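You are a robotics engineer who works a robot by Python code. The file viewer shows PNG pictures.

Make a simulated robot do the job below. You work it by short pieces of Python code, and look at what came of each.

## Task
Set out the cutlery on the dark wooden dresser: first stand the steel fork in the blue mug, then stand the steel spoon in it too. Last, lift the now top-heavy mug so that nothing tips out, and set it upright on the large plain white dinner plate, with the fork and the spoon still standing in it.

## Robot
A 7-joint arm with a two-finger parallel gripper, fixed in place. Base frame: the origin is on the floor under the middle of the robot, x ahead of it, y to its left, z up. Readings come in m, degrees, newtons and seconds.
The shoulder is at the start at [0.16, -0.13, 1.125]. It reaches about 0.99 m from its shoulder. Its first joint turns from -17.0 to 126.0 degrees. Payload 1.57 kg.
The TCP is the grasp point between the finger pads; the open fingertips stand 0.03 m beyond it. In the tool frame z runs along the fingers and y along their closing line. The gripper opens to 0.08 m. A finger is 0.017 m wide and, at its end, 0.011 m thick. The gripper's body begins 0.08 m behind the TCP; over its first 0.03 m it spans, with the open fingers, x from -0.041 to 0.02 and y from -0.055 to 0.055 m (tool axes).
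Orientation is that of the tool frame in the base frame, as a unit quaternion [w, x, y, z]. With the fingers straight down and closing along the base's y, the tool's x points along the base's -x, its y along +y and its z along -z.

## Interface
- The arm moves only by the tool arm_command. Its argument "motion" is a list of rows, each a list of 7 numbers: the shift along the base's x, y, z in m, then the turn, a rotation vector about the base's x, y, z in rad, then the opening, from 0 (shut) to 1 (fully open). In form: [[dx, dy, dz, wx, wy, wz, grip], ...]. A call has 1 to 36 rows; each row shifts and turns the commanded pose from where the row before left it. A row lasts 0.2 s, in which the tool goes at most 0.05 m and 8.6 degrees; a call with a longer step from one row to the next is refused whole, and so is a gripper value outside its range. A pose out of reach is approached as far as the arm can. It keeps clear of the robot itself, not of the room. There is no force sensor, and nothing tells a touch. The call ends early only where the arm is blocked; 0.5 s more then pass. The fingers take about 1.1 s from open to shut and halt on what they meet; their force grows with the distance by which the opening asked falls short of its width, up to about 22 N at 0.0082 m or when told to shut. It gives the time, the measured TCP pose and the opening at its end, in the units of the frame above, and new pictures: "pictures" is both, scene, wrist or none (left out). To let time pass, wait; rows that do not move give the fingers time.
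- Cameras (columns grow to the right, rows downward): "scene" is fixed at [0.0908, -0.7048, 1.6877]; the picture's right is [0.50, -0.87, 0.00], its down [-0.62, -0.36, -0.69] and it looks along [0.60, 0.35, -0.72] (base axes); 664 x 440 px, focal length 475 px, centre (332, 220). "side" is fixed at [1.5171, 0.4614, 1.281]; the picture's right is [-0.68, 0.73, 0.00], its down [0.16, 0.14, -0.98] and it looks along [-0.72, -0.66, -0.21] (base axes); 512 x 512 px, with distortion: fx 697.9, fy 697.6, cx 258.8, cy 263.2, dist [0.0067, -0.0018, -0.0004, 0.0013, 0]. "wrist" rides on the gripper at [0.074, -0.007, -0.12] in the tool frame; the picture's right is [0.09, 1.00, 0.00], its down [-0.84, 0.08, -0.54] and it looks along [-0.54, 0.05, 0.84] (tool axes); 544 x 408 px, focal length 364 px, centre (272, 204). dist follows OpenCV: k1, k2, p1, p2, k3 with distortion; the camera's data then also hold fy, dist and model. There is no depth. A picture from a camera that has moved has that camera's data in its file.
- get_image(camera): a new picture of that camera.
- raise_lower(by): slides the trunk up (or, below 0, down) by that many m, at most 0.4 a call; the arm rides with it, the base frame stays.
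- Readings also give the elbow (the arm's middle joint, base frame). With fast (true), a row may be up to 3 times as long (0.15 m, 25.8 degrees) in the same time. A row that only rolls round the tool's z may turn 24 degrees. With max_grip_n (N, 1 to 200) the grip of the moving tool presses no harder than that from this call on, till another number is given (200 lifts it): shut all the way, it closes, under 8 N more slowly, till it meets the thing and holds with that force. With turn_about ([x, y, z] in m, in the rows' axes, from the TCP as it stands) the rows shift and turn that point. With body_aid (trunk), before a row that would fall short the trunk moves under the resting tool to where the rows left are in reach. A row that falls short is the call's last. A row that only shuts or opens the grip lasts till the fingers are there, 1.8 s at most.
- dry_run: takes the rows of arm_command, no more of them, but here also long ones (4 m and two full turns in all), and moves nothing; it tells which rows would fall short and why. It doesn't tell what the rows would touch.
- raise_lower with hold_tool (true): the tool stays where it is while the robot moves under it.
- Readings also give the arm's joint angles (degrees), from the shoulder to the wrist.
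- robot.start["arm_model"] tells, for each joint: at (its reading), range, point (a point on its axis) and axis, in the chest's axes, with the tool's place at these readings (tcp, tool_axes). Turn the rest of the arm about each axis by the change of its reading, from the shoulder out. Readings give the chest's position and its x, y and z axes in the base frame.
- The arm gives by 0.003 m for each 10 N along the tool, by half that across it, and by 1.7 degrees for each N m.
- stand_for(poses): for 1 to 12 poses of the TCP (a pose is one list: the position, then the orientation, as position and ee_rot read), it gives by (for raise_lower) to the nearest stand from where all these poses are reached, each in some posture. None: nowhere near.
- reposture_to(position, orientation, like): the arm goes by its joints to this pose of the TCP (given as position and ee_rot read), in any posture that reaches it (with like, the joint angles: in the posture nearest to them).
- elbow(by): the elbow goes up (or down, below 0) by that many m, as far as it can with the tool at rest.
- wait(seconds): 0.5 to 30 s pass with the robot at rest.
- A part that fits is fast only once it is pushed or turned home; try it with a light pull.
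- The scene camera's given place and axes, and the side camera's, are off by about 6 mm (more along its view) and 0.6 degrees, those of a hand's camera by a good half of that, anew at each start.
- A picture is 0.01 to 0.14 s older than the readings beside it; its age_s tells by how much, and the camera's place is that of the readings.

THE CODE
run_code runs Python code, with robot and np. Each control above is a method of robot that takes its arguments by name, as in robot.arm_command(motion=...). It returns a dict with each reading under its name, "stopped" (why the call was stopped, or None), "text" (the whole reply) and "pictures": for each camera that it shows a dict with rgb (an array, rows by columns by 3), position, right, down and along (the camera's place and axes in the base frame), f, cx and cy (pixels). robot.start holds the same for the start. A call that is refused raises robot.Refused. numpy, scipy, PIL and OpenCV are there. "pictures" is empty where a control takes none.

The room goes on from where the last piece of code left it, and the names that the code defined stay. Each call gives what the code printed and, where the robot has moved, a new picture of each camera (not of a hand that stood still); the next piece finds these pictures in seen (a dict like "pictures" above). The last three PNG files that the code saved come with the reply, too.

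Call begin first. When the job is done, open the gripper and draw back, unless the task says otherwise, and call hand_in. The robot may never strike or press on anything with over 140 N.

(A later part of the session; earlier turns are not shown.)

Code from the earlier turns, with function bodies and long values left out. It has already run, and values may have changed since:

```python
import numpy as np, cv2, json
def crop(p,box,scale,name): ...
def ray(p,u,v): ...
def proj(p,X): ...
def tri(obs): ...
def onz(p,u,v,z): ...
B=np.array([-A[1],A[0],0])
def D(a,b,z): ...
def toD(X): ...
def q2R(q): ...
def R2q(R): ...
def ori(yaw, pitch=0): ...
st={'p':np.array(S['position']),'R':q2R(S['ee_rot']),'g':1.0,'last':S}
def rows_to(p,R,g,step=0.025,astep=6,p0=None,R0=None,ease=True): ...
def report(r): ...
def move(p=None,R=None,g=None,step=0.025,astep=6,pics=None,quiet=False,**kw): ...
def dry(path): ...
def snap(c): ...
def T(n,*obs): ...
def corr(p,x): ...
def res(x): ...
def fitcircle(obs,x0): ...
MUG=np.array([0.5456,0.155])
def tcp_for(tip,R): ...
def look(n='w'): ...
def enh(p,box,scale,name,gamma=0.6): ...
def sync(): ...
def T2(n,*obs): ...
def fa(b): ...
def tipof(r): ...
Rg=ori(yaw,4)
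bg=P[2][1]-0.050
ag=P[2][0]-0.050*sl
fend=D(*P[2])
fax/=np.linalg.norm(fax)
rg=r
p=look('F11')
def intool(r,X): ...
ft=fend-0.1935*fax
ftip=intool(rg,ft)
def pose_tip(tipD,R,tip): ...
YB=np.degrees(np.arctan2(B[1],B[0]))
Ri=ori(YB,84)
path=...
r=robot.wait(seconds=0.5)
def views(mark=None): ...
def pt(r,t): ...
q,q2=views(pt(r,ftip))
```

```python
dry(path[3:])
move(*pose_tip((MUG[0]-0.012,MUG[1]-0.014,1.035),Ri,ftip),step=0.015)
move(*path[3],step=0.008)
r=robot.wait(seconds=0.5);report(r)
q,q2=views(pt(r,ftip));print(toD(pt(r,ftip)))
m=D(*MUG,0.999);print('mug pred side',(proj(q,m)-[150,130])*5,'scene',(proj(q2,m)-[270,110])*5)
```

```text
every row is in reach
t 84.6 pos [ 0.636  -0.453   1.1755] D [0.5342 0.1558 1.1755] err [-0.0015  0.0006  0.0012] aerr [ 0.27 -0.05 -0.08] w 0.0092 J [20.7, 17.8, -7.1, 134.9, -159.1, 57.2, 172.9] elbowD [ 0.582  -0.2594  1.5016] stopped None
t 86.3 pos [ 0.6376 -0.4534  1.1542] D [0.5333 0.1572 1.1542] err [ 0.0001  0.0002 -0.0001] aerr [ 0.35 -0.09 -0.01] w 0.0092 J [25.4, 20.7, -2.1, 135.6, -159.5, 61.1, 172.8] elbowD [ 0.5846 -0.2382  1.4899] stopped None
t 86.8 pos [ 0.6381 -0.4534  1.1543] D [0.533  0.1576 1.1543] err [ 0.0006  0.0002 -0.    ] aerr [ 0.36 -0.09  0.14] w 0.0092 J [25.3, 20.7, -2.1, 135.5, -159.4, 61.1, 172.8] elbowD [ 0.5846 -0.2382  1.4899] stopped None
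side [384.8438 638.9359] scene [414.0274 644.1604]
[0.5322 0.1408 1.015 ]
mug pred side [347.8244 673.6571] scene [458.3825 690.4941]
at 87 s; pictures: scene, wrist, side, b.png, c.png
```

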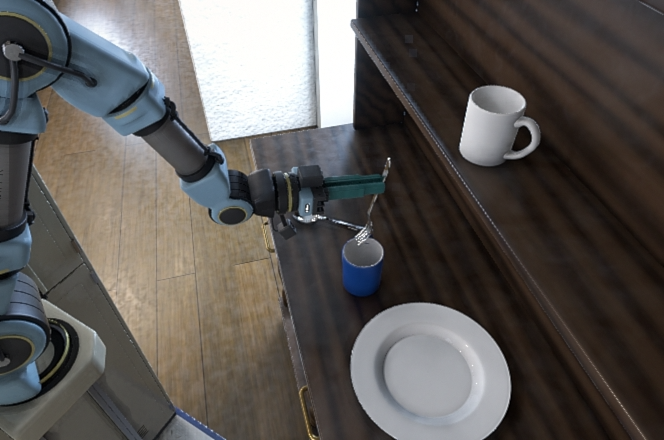

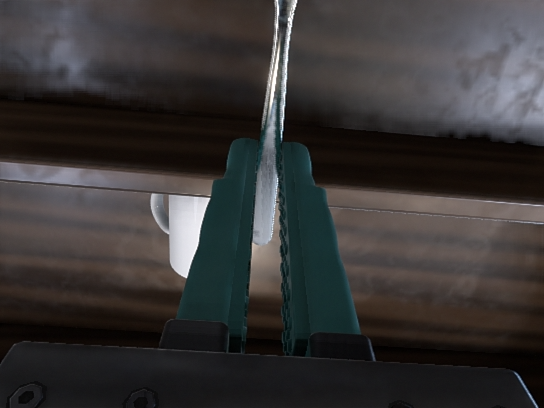

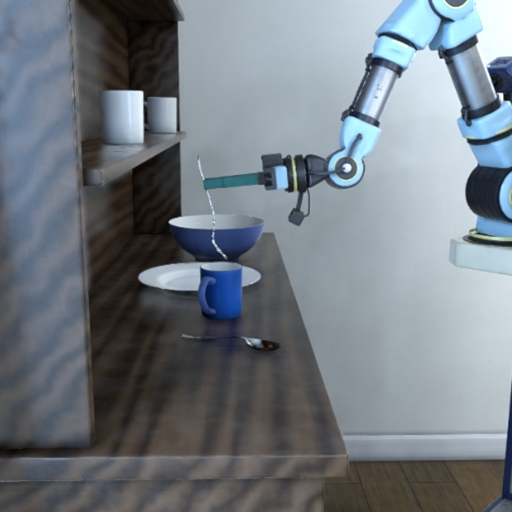

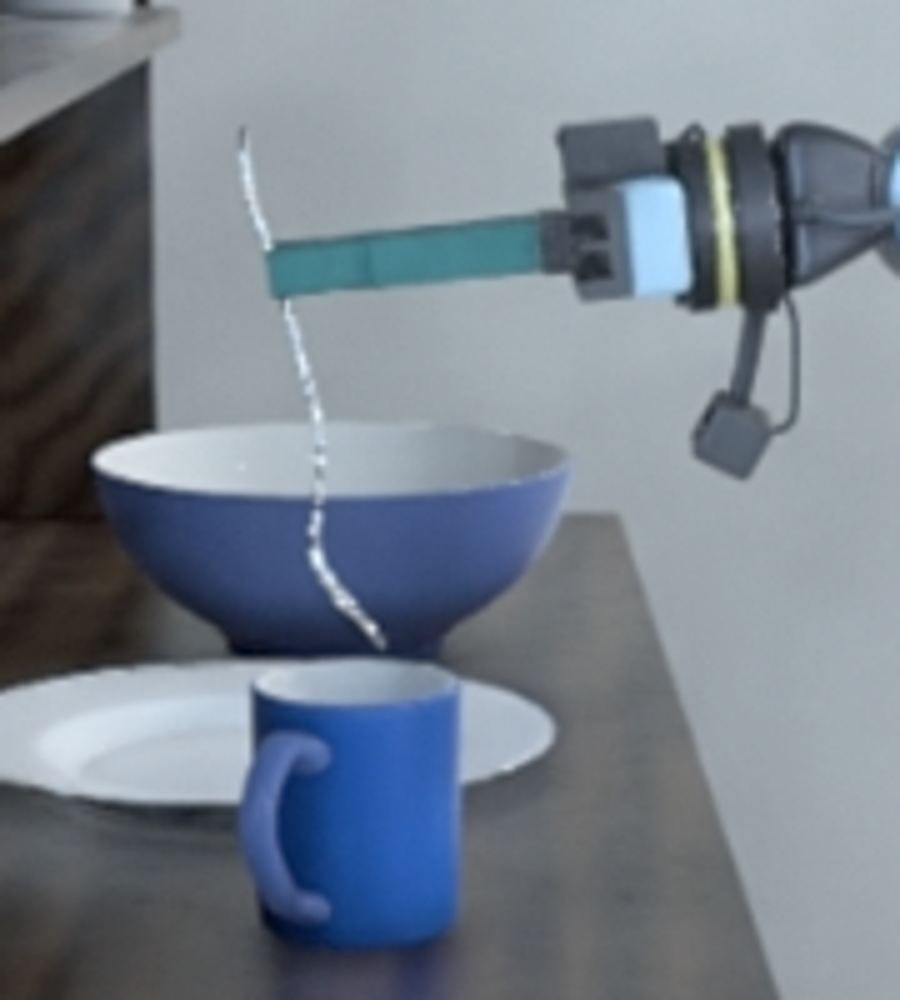

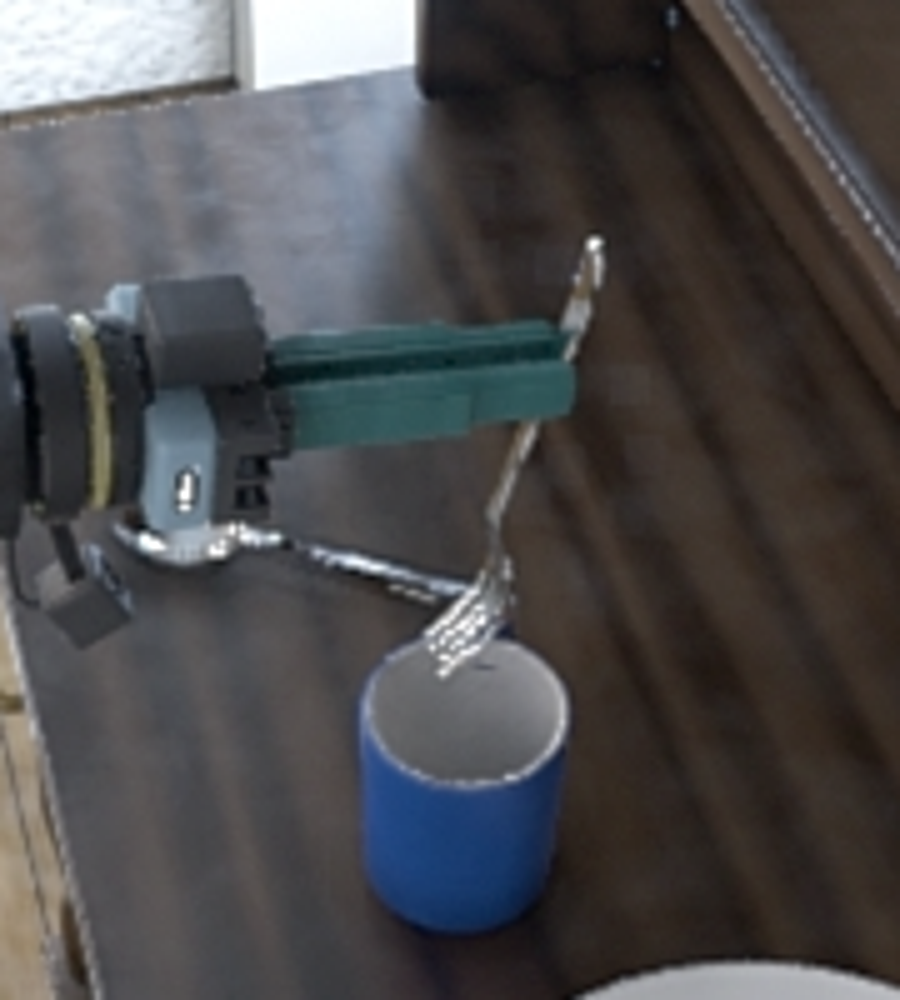

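```python
fo=np.array([MUG[0]-0.011,MUG[1]-0.017])
for z in (1.008,0.975,0.945,0.92):
    r=move(*pose_tip((*fo,z),Ri,ftip),step=0.007)
    assert np.linalg.norm(np.array(r['position'])-st['p'])<0.005
r=robot.wait(seconds=0.5);report(r)
q,q2=views(pt(r,ftip));print(toD(pt(r,ftip)))
```

```text
t 88.0 pos [ 0.6348 -0.4508  1.1479] D [0.5335 0.1534 1.1479] err [0.0002 0.0014 0.0006] aerr [ 0.32 -0.15 -0.19] w 0.0092 J [34.6, 21.8, 8.4, 136.2, -158.9, 63.8, 169.5] elbowD [ 0.6046 -0.2282  1.4876] stopped None
t 90.0 pos [ 0.6349 -0.4511  1.1144] D [0.5336 0.1537 1.1144] err [0.0003 0.0011 0.0001] aerr [ 0.28 -0.06  0.07] w 0.0092 J [45.4, 28.1, 20.9, 136.5, -159.5, 71.0, 165.2] elbowD [ 0.6328 -0.1881  1.4654] stopped None
t 91.9 pos [ 0.6338 -0.4517  1.0849] D [0.5348 0.1533 1.0849] err [-0.0008  0.0005  0.0006] aerr [ 0.28 -0.06  0.07] w 0.0092 J [44.9, 33.1, 20.3, 136.6, -160.9, 75.9, 166.0] elbowD [ 0.6325 -0.1584  1.446 ] stopped None
t 93.6 pos [ 0.6341 -0.4523  1.0593] D [0.5351 0.154  1.0593] err [-0.0005 -0.0001 -0.    ] aerr [ 0.36 -0.09  0.14] w 0.0092 J [44.6, 37.3, 19.8, 136.2, -162.1, 79.6, 166.5] elbowD [ 0.6312 -0.1366  1.4264] stopped None
t 94.1 pos [ 0.634  -0.4524  1.0594] D [0.5352 0.154  1.0594] err [-0.0006 -0.0002  0.0001] aerr [ 0.28 -0.06  0.07] w 0.0092 J [44.6, 37.3, 19.8, 136.2, -162.1, 79.5, 166.5] elbowD [ 0.6312 -0.1366  1.4264] stopped None
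side [396.6773 883.6692] scene [400.0033 805.0724]
[0.5346 0.1373 0.9201]
at 94 s; pictures: scene, wrist, side, b.png, c.png
```

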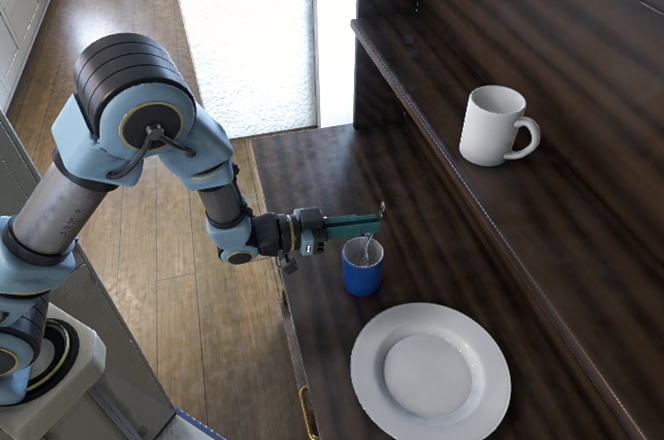

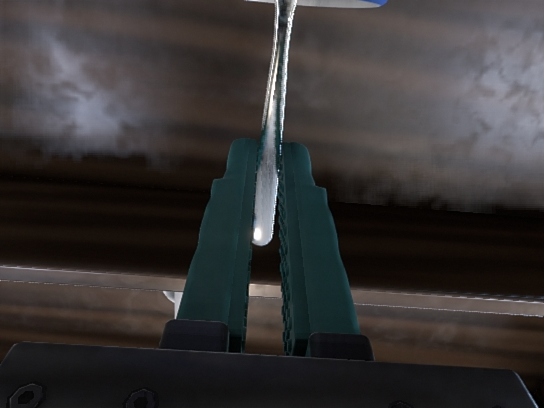

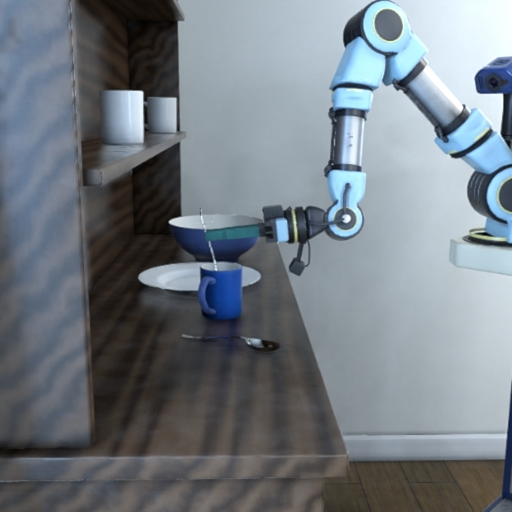

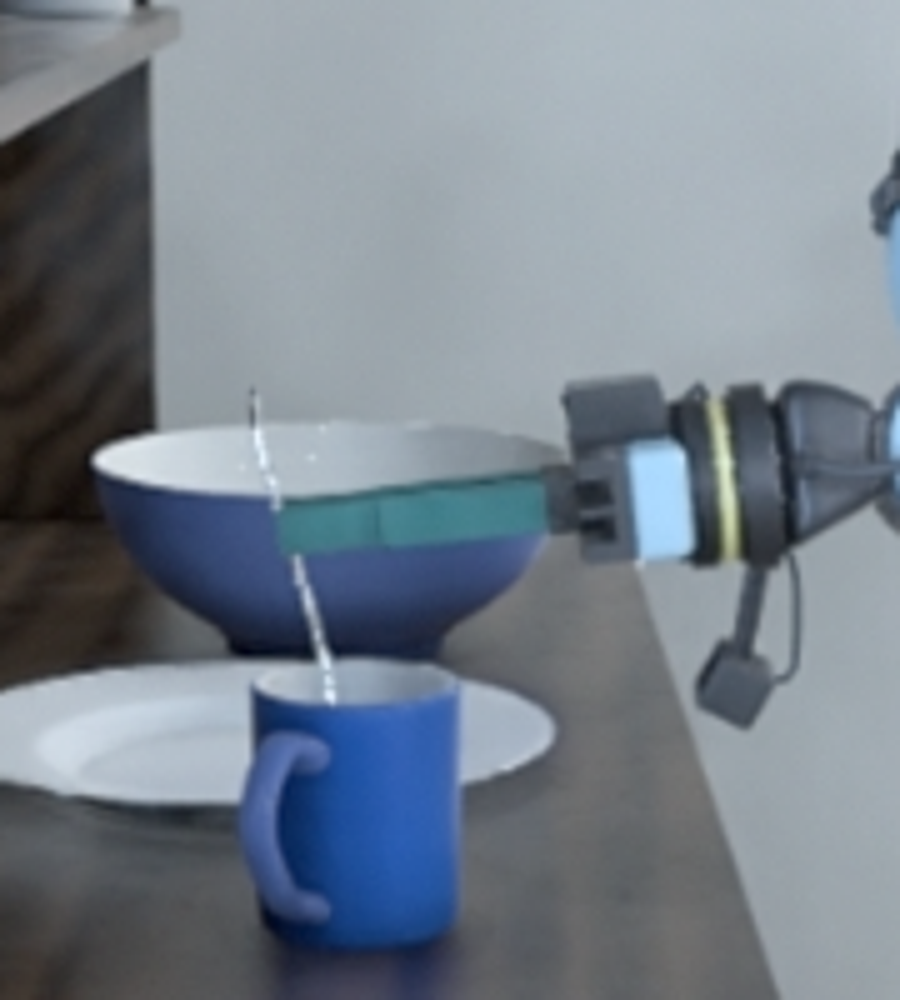

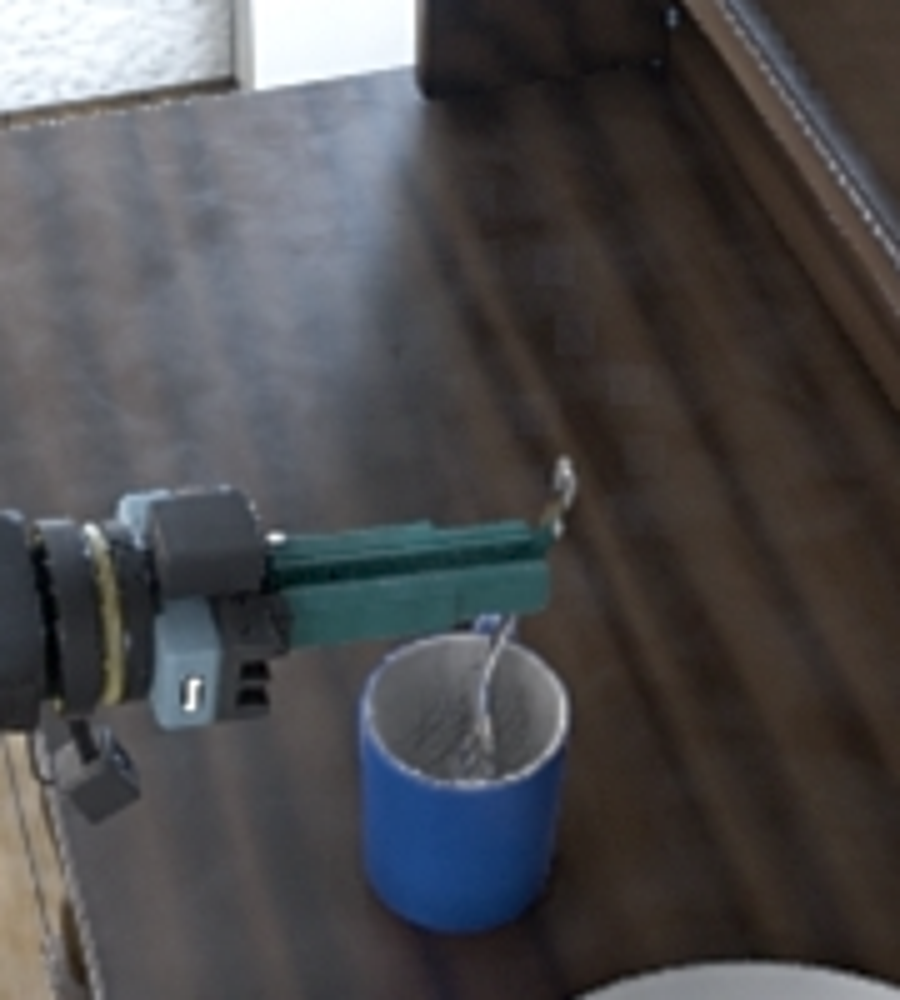

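```python
R2=ori(YB,72);fo2=np.array([MUG[0]-0.011,MUG[1]-0.022])
dry([pose_tip((*fo2,0.916),R2,ftip),pose_tip((*fo2,0.908),R2,ftip)])
r=move(*pose_tip((*fo2,0.916),R2,ftip),step=0.005,astep=2)
def endpix(p):
    g=cv2.cvtColor(p['rgb'],cv2.COLOR_RGB2GRAY);return g
ims=[]
for z in (0.916,0.912,0.909):
    r=move(*pose_tip((*fo2,z),R2,ftip),step=0.002);r=robot.wait(seconds=0.5);print(toD(pt(r,ftip)))
    p=look('t');ims.append(p['rgb'][0:270,200:400])
crop(np.hstack(ims),(0,0,600,270),2.4,'a.png')
q,q2=views(pt(r,ftip))
```

```text
every row is in reach
t 96.5 pos [ 0.6513 -0.468   1.0479] D [0.5338 0.1772 1.0479] err [ 0.0001  0.001  -0.001 ] aerr [ 0.51  0.06 -0.09] w 0.0092 J [56.0, 36.3, 32.3, 131.0, -156.5, 61.8, 155.3] elbowD [ 0.6773 -0.1447  1.4339] stopped None
t 96.8 pos [ 0.6513 -0.468   1.048 ] D [0.5338 0.1772 1.048 ] err [ 0.0001  0.001  -0.0009] aerr [ 0.51  0.06 -0.09] w 0.0092 J [56.0, 36.3, 32.3, 131.0, -156.5, 61.8, 155.3] elbowD [ 0.6773 -0.1447  1.4339] stopped None
[0.533  0.1314 0.9154]
t 99.0 pos [ 0.6519 -0.4682  1.0444] D [0.5335 0.1778 1.0444] err [ 0.0007  0.0008 -0.0005] aerr [0.44 0.06 0.05] w 0.0092 J [56.0, 36.9, 32.2, 131.0, -156.8, 62.3, 155.4] elbowD [ 0.6776 -0.143   1.4287] stopped None
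[0.5334 0.1312 0.9125]
t 100.6 pos [ 0.6503 -0.4683  1.0423] D [0.5348 0.1767 1.0423] err [-0.0009  0.0007  0.0004] aerr [ 0.45  0.16 -0.12] w 0.0092 J [55.9, 37.3, 32.1, 131.0, -156.9, 62.7, 155.4] elbowD [ 0.6749 -0.1389  1.4287] stopped None
[0.5339 0.1309 0.9097]
side [413.8499 910.5199] scene [383.82   822.5091]
at 101 s; pictures: scene, wrist, side, a.png, b.png, c.png
```

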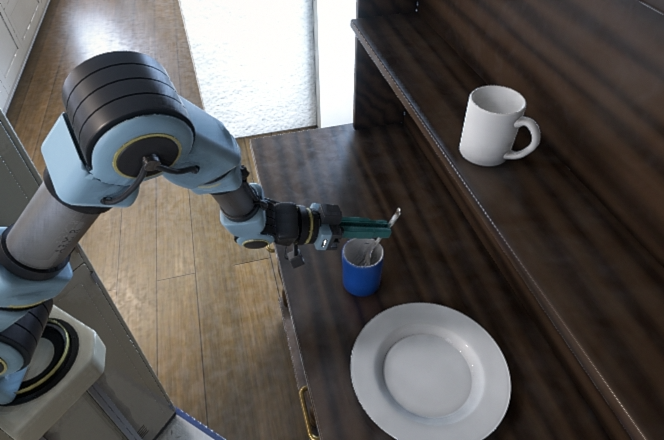

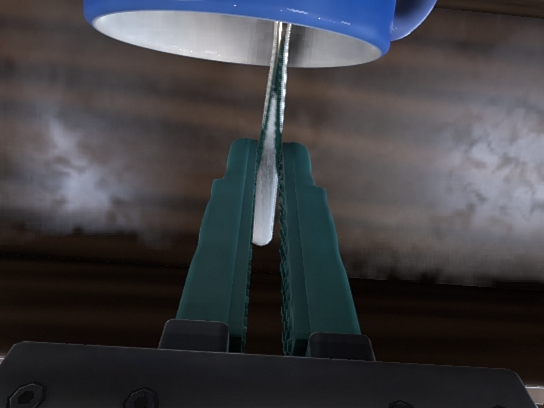

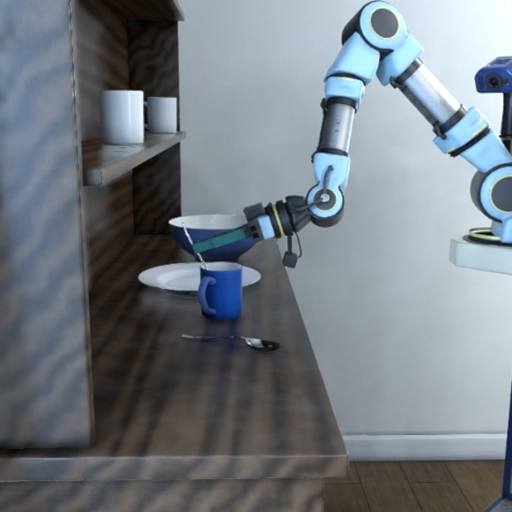

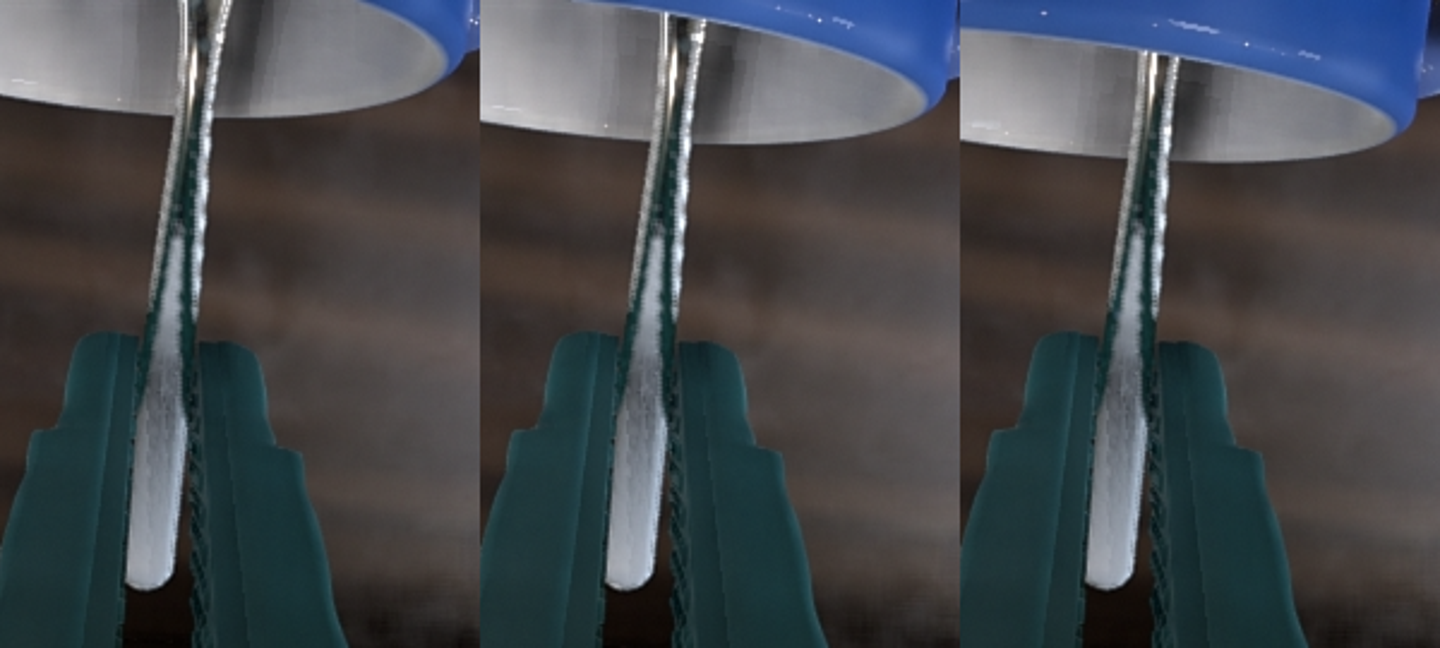

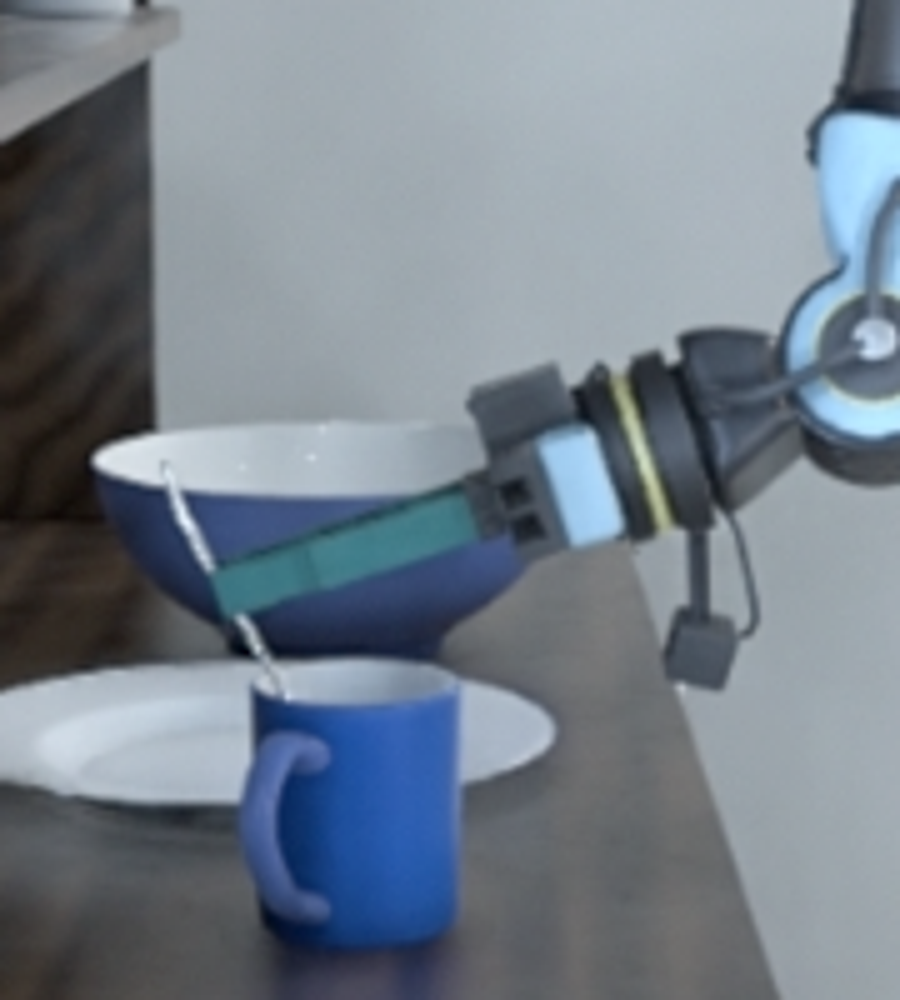

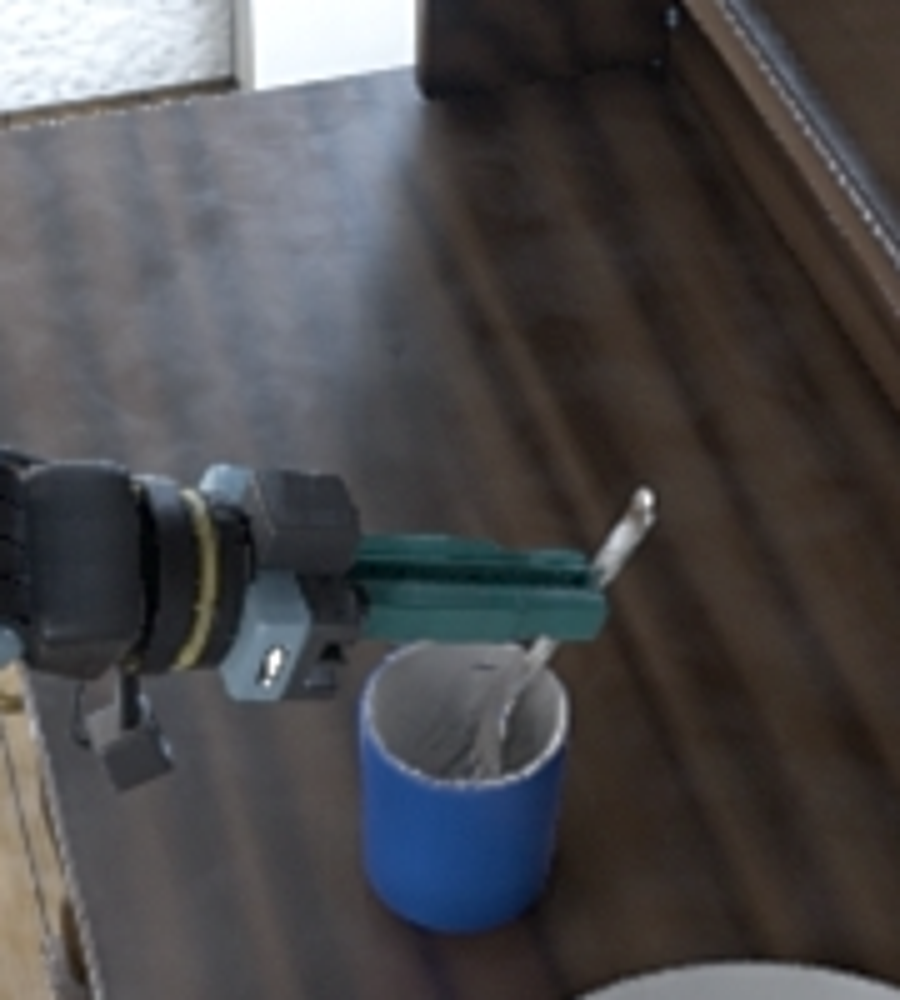

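```python
r=move(*pose_tip((*fo2,0.907),R2,ftip),step=0.002);r=robot.wait(seconds=0.5);print(toD(pt(r,ftip)))
p1=look('t')
move(g=0.17);robot.wait(seconds=0.7);move(g=0.35);robot.wait(seconds=0.7)
p2=look('t')
move(st['p']-R2.apply([0,0,0.05])+[0,0,0.02],step=0.012)
r=robot.wait(seconds=0.5)
p3=look('t')
crop(np.hstack([p['rgb'][0:270,170:400] for p in (p1,p2,p3)]),(0,0,690,270),2.1,'a.png')
q,q2=views()
```

```text
t 102.2 pos [ 0.6523 -0.4688  1.0404] D [0.5337 0.1785 1.0404] err [0.0011 0.0002 0.0005] aerr [ 0.42 -0.    0.02] w 0.0092 J [55.9, 37.6, 32.0, 131.0, -157.1, 63.0, 155.5] elbowD [ 0.6749 -0.1371  1.4289] stopped None
[0.533  0.1329 0.9076]
t 103.5 pos [ 0.6505 -0.468   1.0399] D [0.5344 0.1767 1.0399] err [-0.0007  0.001   0.    ] aerr [0.48 0.15 0.03] w 0.013 J [55.8, 37.7, 32.0, 131.0, -157.0, 63.0, 155.4] elbowD [ 0.6749 -0.1371  1.4289] stopped None
t 104.8 pos [ 0.6518 -0.4674  1.0403] D [0.5331 0.1772 1.0403] err [0.0006 0.0016 0.0004] aerr [0.48 0.15 0.03] w 0.0281 J [55.8, 37.6, 32.1, 131.1, -156.9, 63.0, 155.4] elbowD [ 0.6748 -0.1366  1.4282] stopped None
t 107.4 pos [ 0.618  -0.4338  1.077 ] D [0.5335 0.1295 1.077 ] err [0.0002 0.0014 0.0017] aerr [0.53 0.03 0.12] w 0.0281 J [57.0, 29.1, 35.1, 138.8, -153.3, 62.6, 157.1] elbowD [ 0.6695 -0.1846  1.4654] stopped None
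at 108 s; pictures: scene, wrist, side, a.png, b.png, c.png
```

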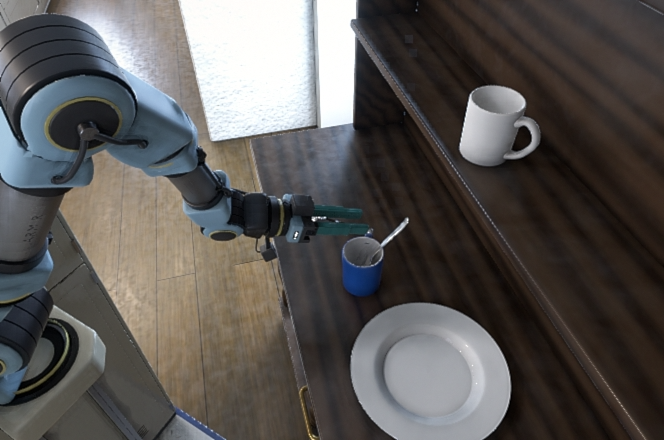

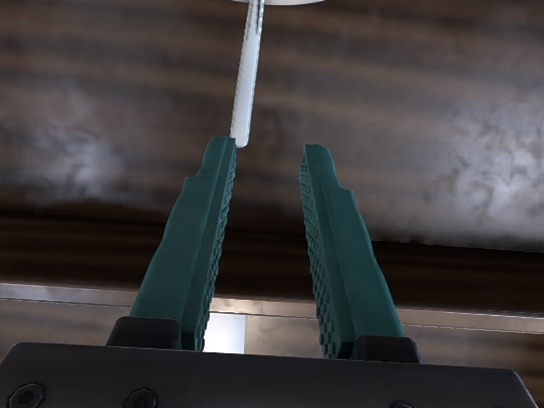

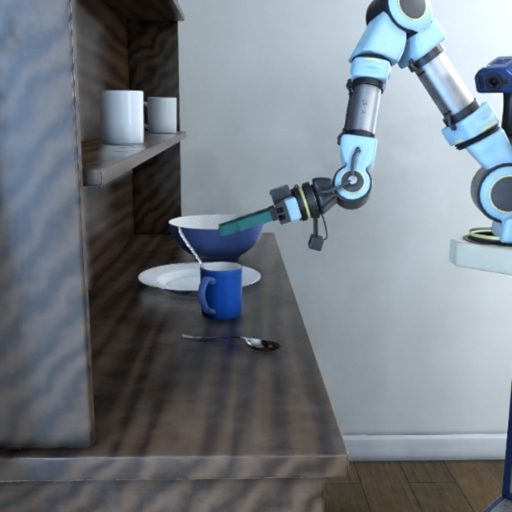

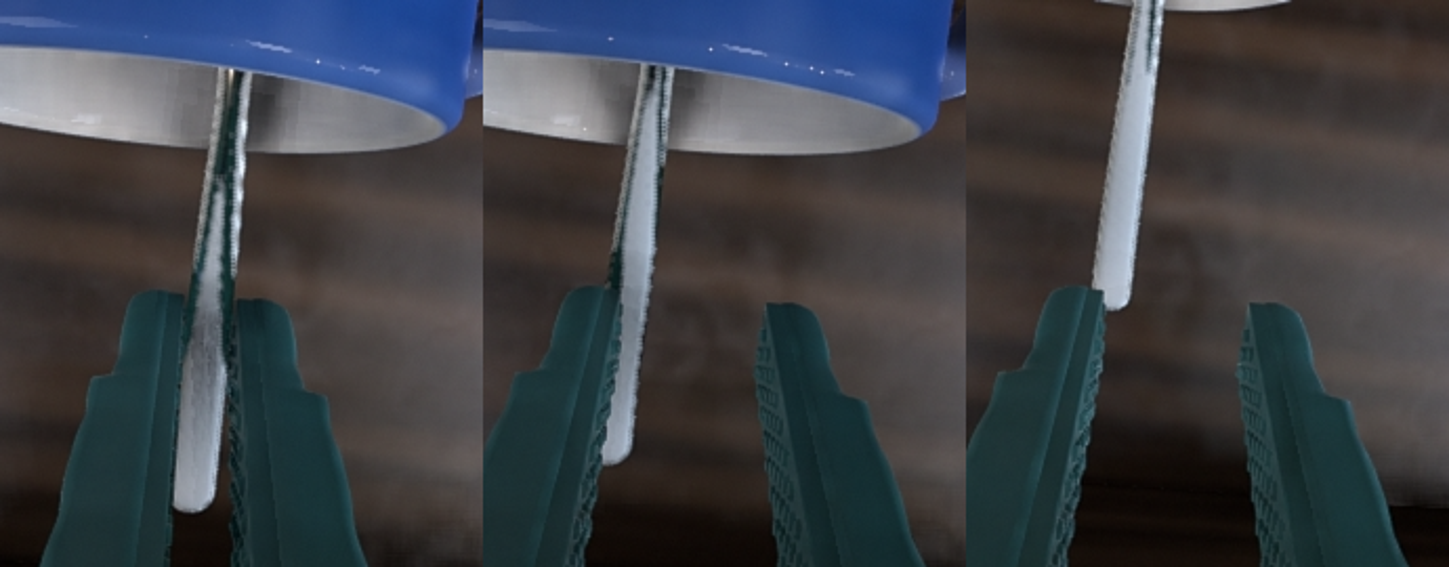

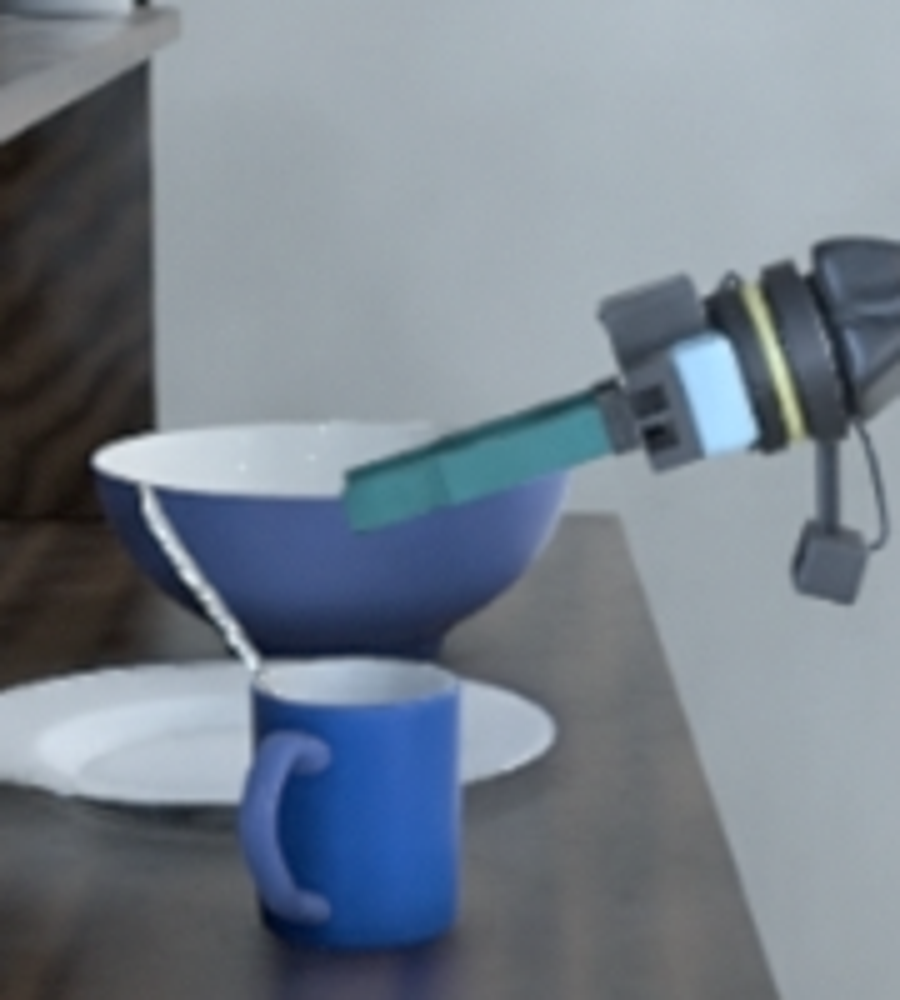

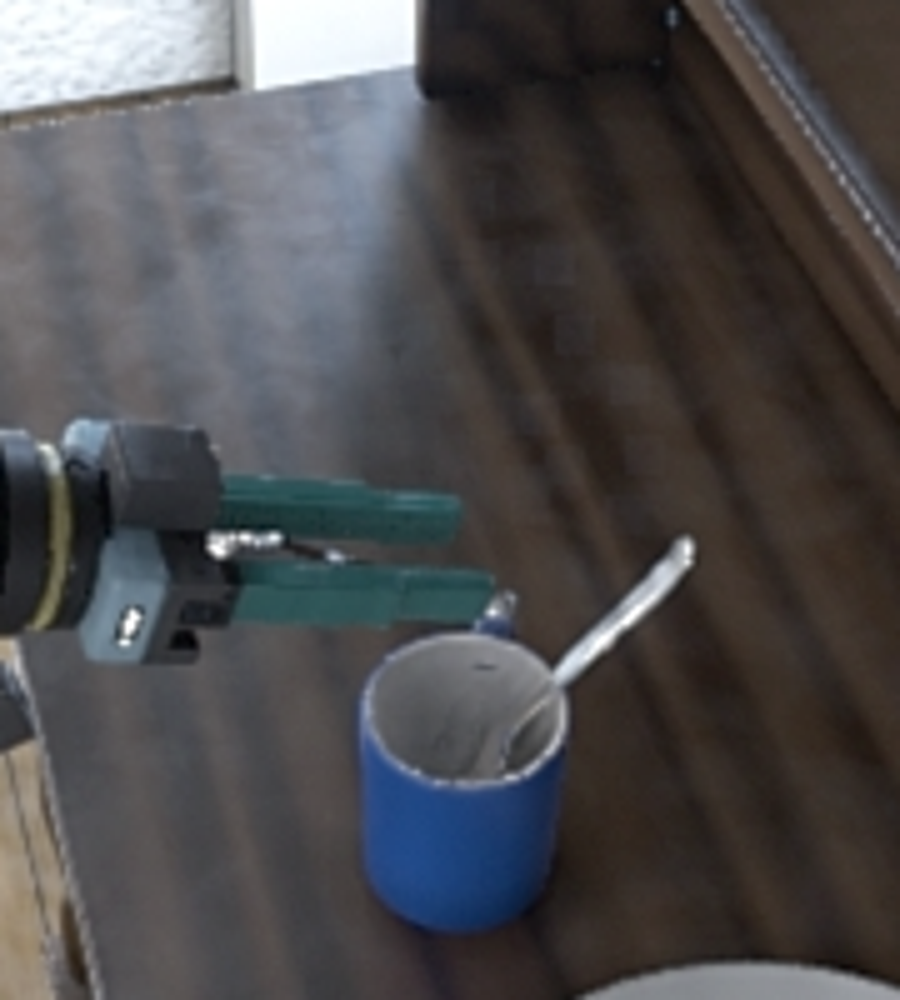

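```python
pth=[(D(0.45,0.12,1.16),ori(YB,72)),(D(0.34,0.12,1.16),ori(-48,50)),(D(0.36,0.11,1.14),ori(-48,10)),(D(0.45,0.12,1.15),ori(-60,0)),(D(0.585,0.14,1.15),ori(-125,0))]
dry(pth)
for p_,R_ in pth: move(p_,R_,step=0.03,astep=6,g=0.8)
r=robot.wait(seconds=0.5)
p=look('M1');enh(p,(140,0,400,200),5,'a.png',0.7)
```

```text
every row is in reach
t 110.0 pos [ 0.6713 -0.3678  1.1615] D [0.4492 0.1199 1.1615] err [0.0005 0.0006 0.0015] aerr [0.48 0.15 0.03] w 0.0638 J [48.9, 18.4, 40.3, 131.7, -131.4, 53.4, 145.1] elbowD [ 0.6279 -0.2522  1.4988] stopped None
t 111.6 pos [ 0.7498 -0.2905  1.1601] D [0.3391 0.12   1.1601] err [0.0007 0.0007 0.0001] aerr [ 0.29 -0.   -0.07] w 0.0638 J [38.7, 24.3, 43.8, 109.1, -85.0, 48.5, 105.6] elbowD [ 0.5964 -0.2177  1.4838] stopped None
t 113.9 pos [ 0.7273 -0.2969  1.141 ] D [0.3596 0.1088 1.141 ] err [-0.0006  0.0012  0.001 ] aerr [ 0.23  0.1  -0.08] w 0.0638 J [50.1, 37.2, 56.1, 87.0, -40.5, 67.8, 60.9] elbowD [ 0.638  -0.1464  1.4377] stopped None
t 115.6 pos [ 0.6722 -0.3677  1.1512] D [0.4485 0.1205 1.1512] err [0.0014 0.0007 0.0012] aerr [ 0.21  0.14 -0.26] w 0.0638 J [60.3, 37.4, 56.6, 84.2, -31.3, 75.5, 59.1] elbowD [ 0.6804 -0.149   1.4374] stopped None
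t 118.7 pos [ 0.5875 -0.4783  1.1517] D [0.5865 0.1398 1.1517] err [-0.0012 -0.0009  0.0017] aerr [-0.15 -0.46 -0.38] w 0.0638 J [67.6, 29.9, 41.6, 87.5, -20.5, 70.0, 102.5] elbowD [ 0.708  -0.1908  1.4621] stopped None
at 119 s; pictures: scene, wrist, side, a.png
```

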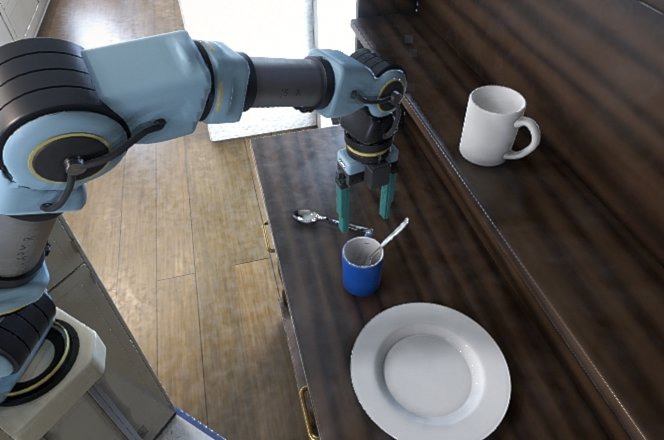

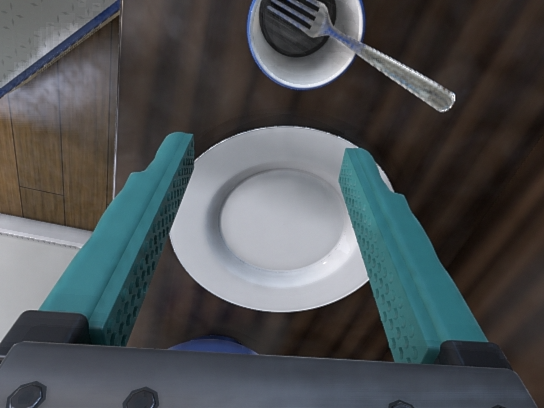

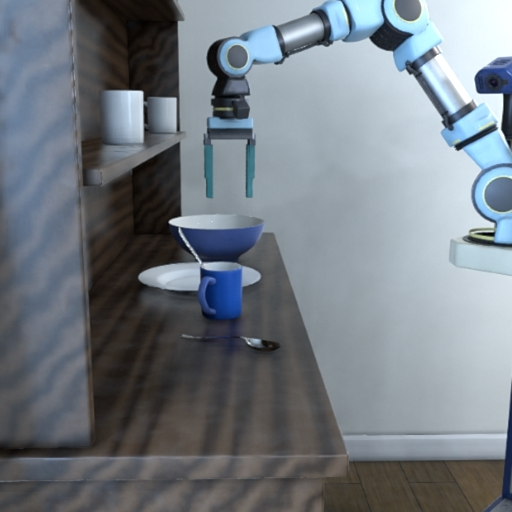

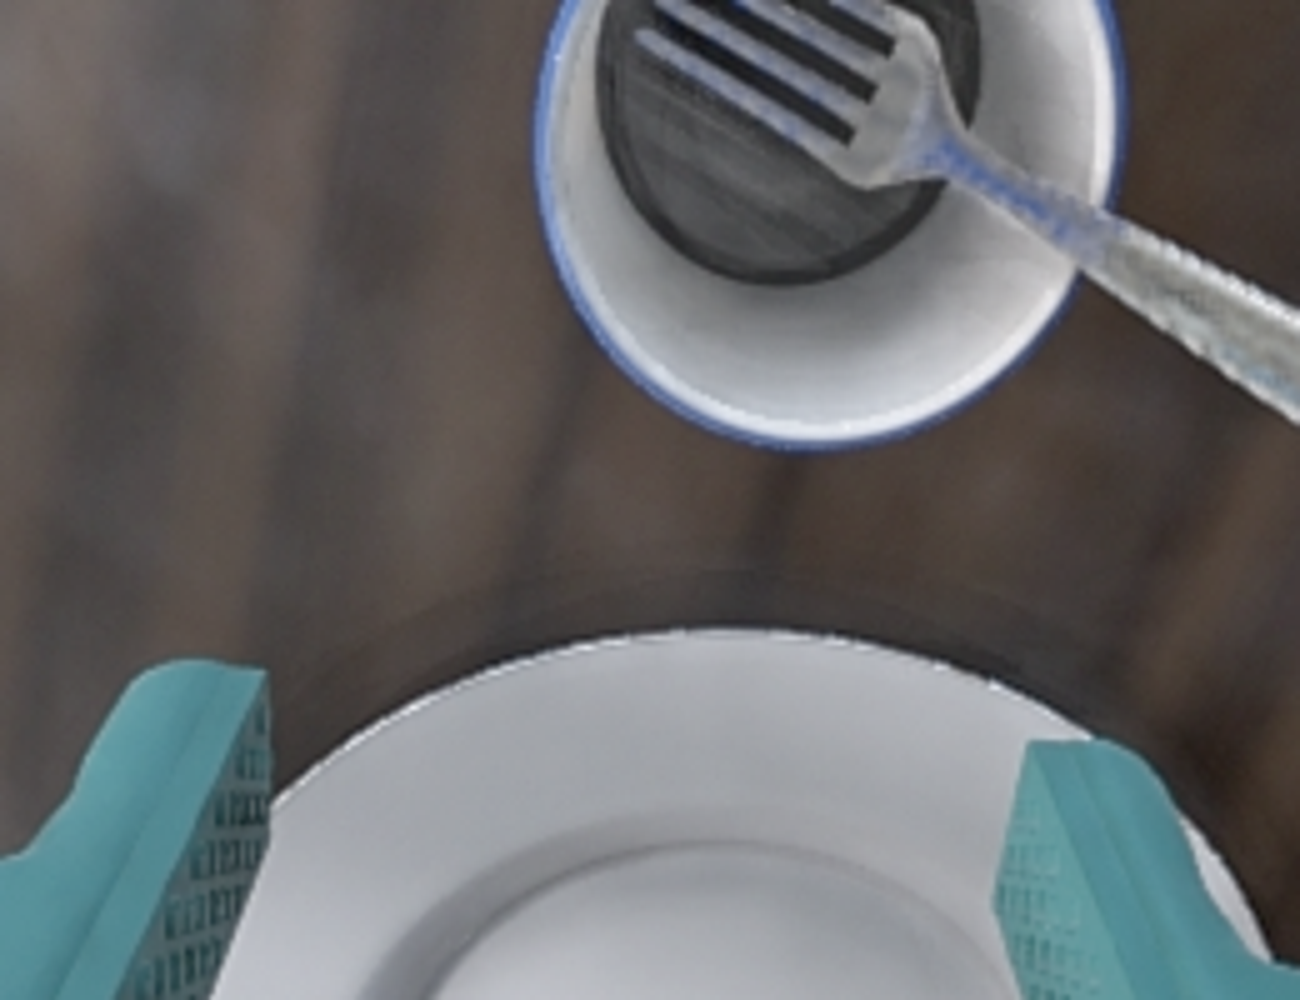

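```python
move(D(0.545,0.14,1.15),step=0.02);robot.wait(seconds=0.5)
p=look('M2');enh(p,(200,0,480,200),4.5,'a.png',0.7)
Rs=ori(-73,3)
move(D(0.42,0.12,1.13),ori(-80),step=0.03);
move(tcp_for(D(0.365,0.125,1.0),Rs),Rs,step=0.02,g=0.5);robot.wait(seconds=0.5)
p=look('S1');enh(p,(140,0,400,260),4,'b.png')
```

```text
t 120.6 pos [ 0.6171 -0.4497  1.1507] D [0.5453 0.1402 1.1507] err [-0.0001 -0.0004  0.0007] aerr [-0.1  -0.31 -0.23] w 0.0638 J [63.7, 31.0, 42.8, 86.3, -21.7, 70.8, 107.3] elbowD [ 0.6946 -0.1808  1.4583] stopped None
t 123.7 pos [ 0.6927 -0.3471  1.1323] D [0.4195 0.1202 1.1323] err [0.0005 0.0002 0.0023] aerr [ 0.16  0.01 -0.34] w 0.0638 J [54.4, 37.9, 51.5, 83.8, -30.0, 72.7, 80.4] elbowD [ 0.6562 -0.1425  1.4313] stopped None
t 125.8 pos [ 0.7342 -0.3123  1.0307] D [0.3655 0.1246 1.0307] err [-0.0002 -0.0015  0.0007] aerr [ 0.04  0.11 -0.49] w 0.0402 J [45.7, 46.4, 47.5, 86.2, -39.8, 63.4, 84.3] elbowD [ 0.6174 -0.0987  1.3859] stopped None
at 126 s; pictures: scene, wrist, side, a.png, b.png
```

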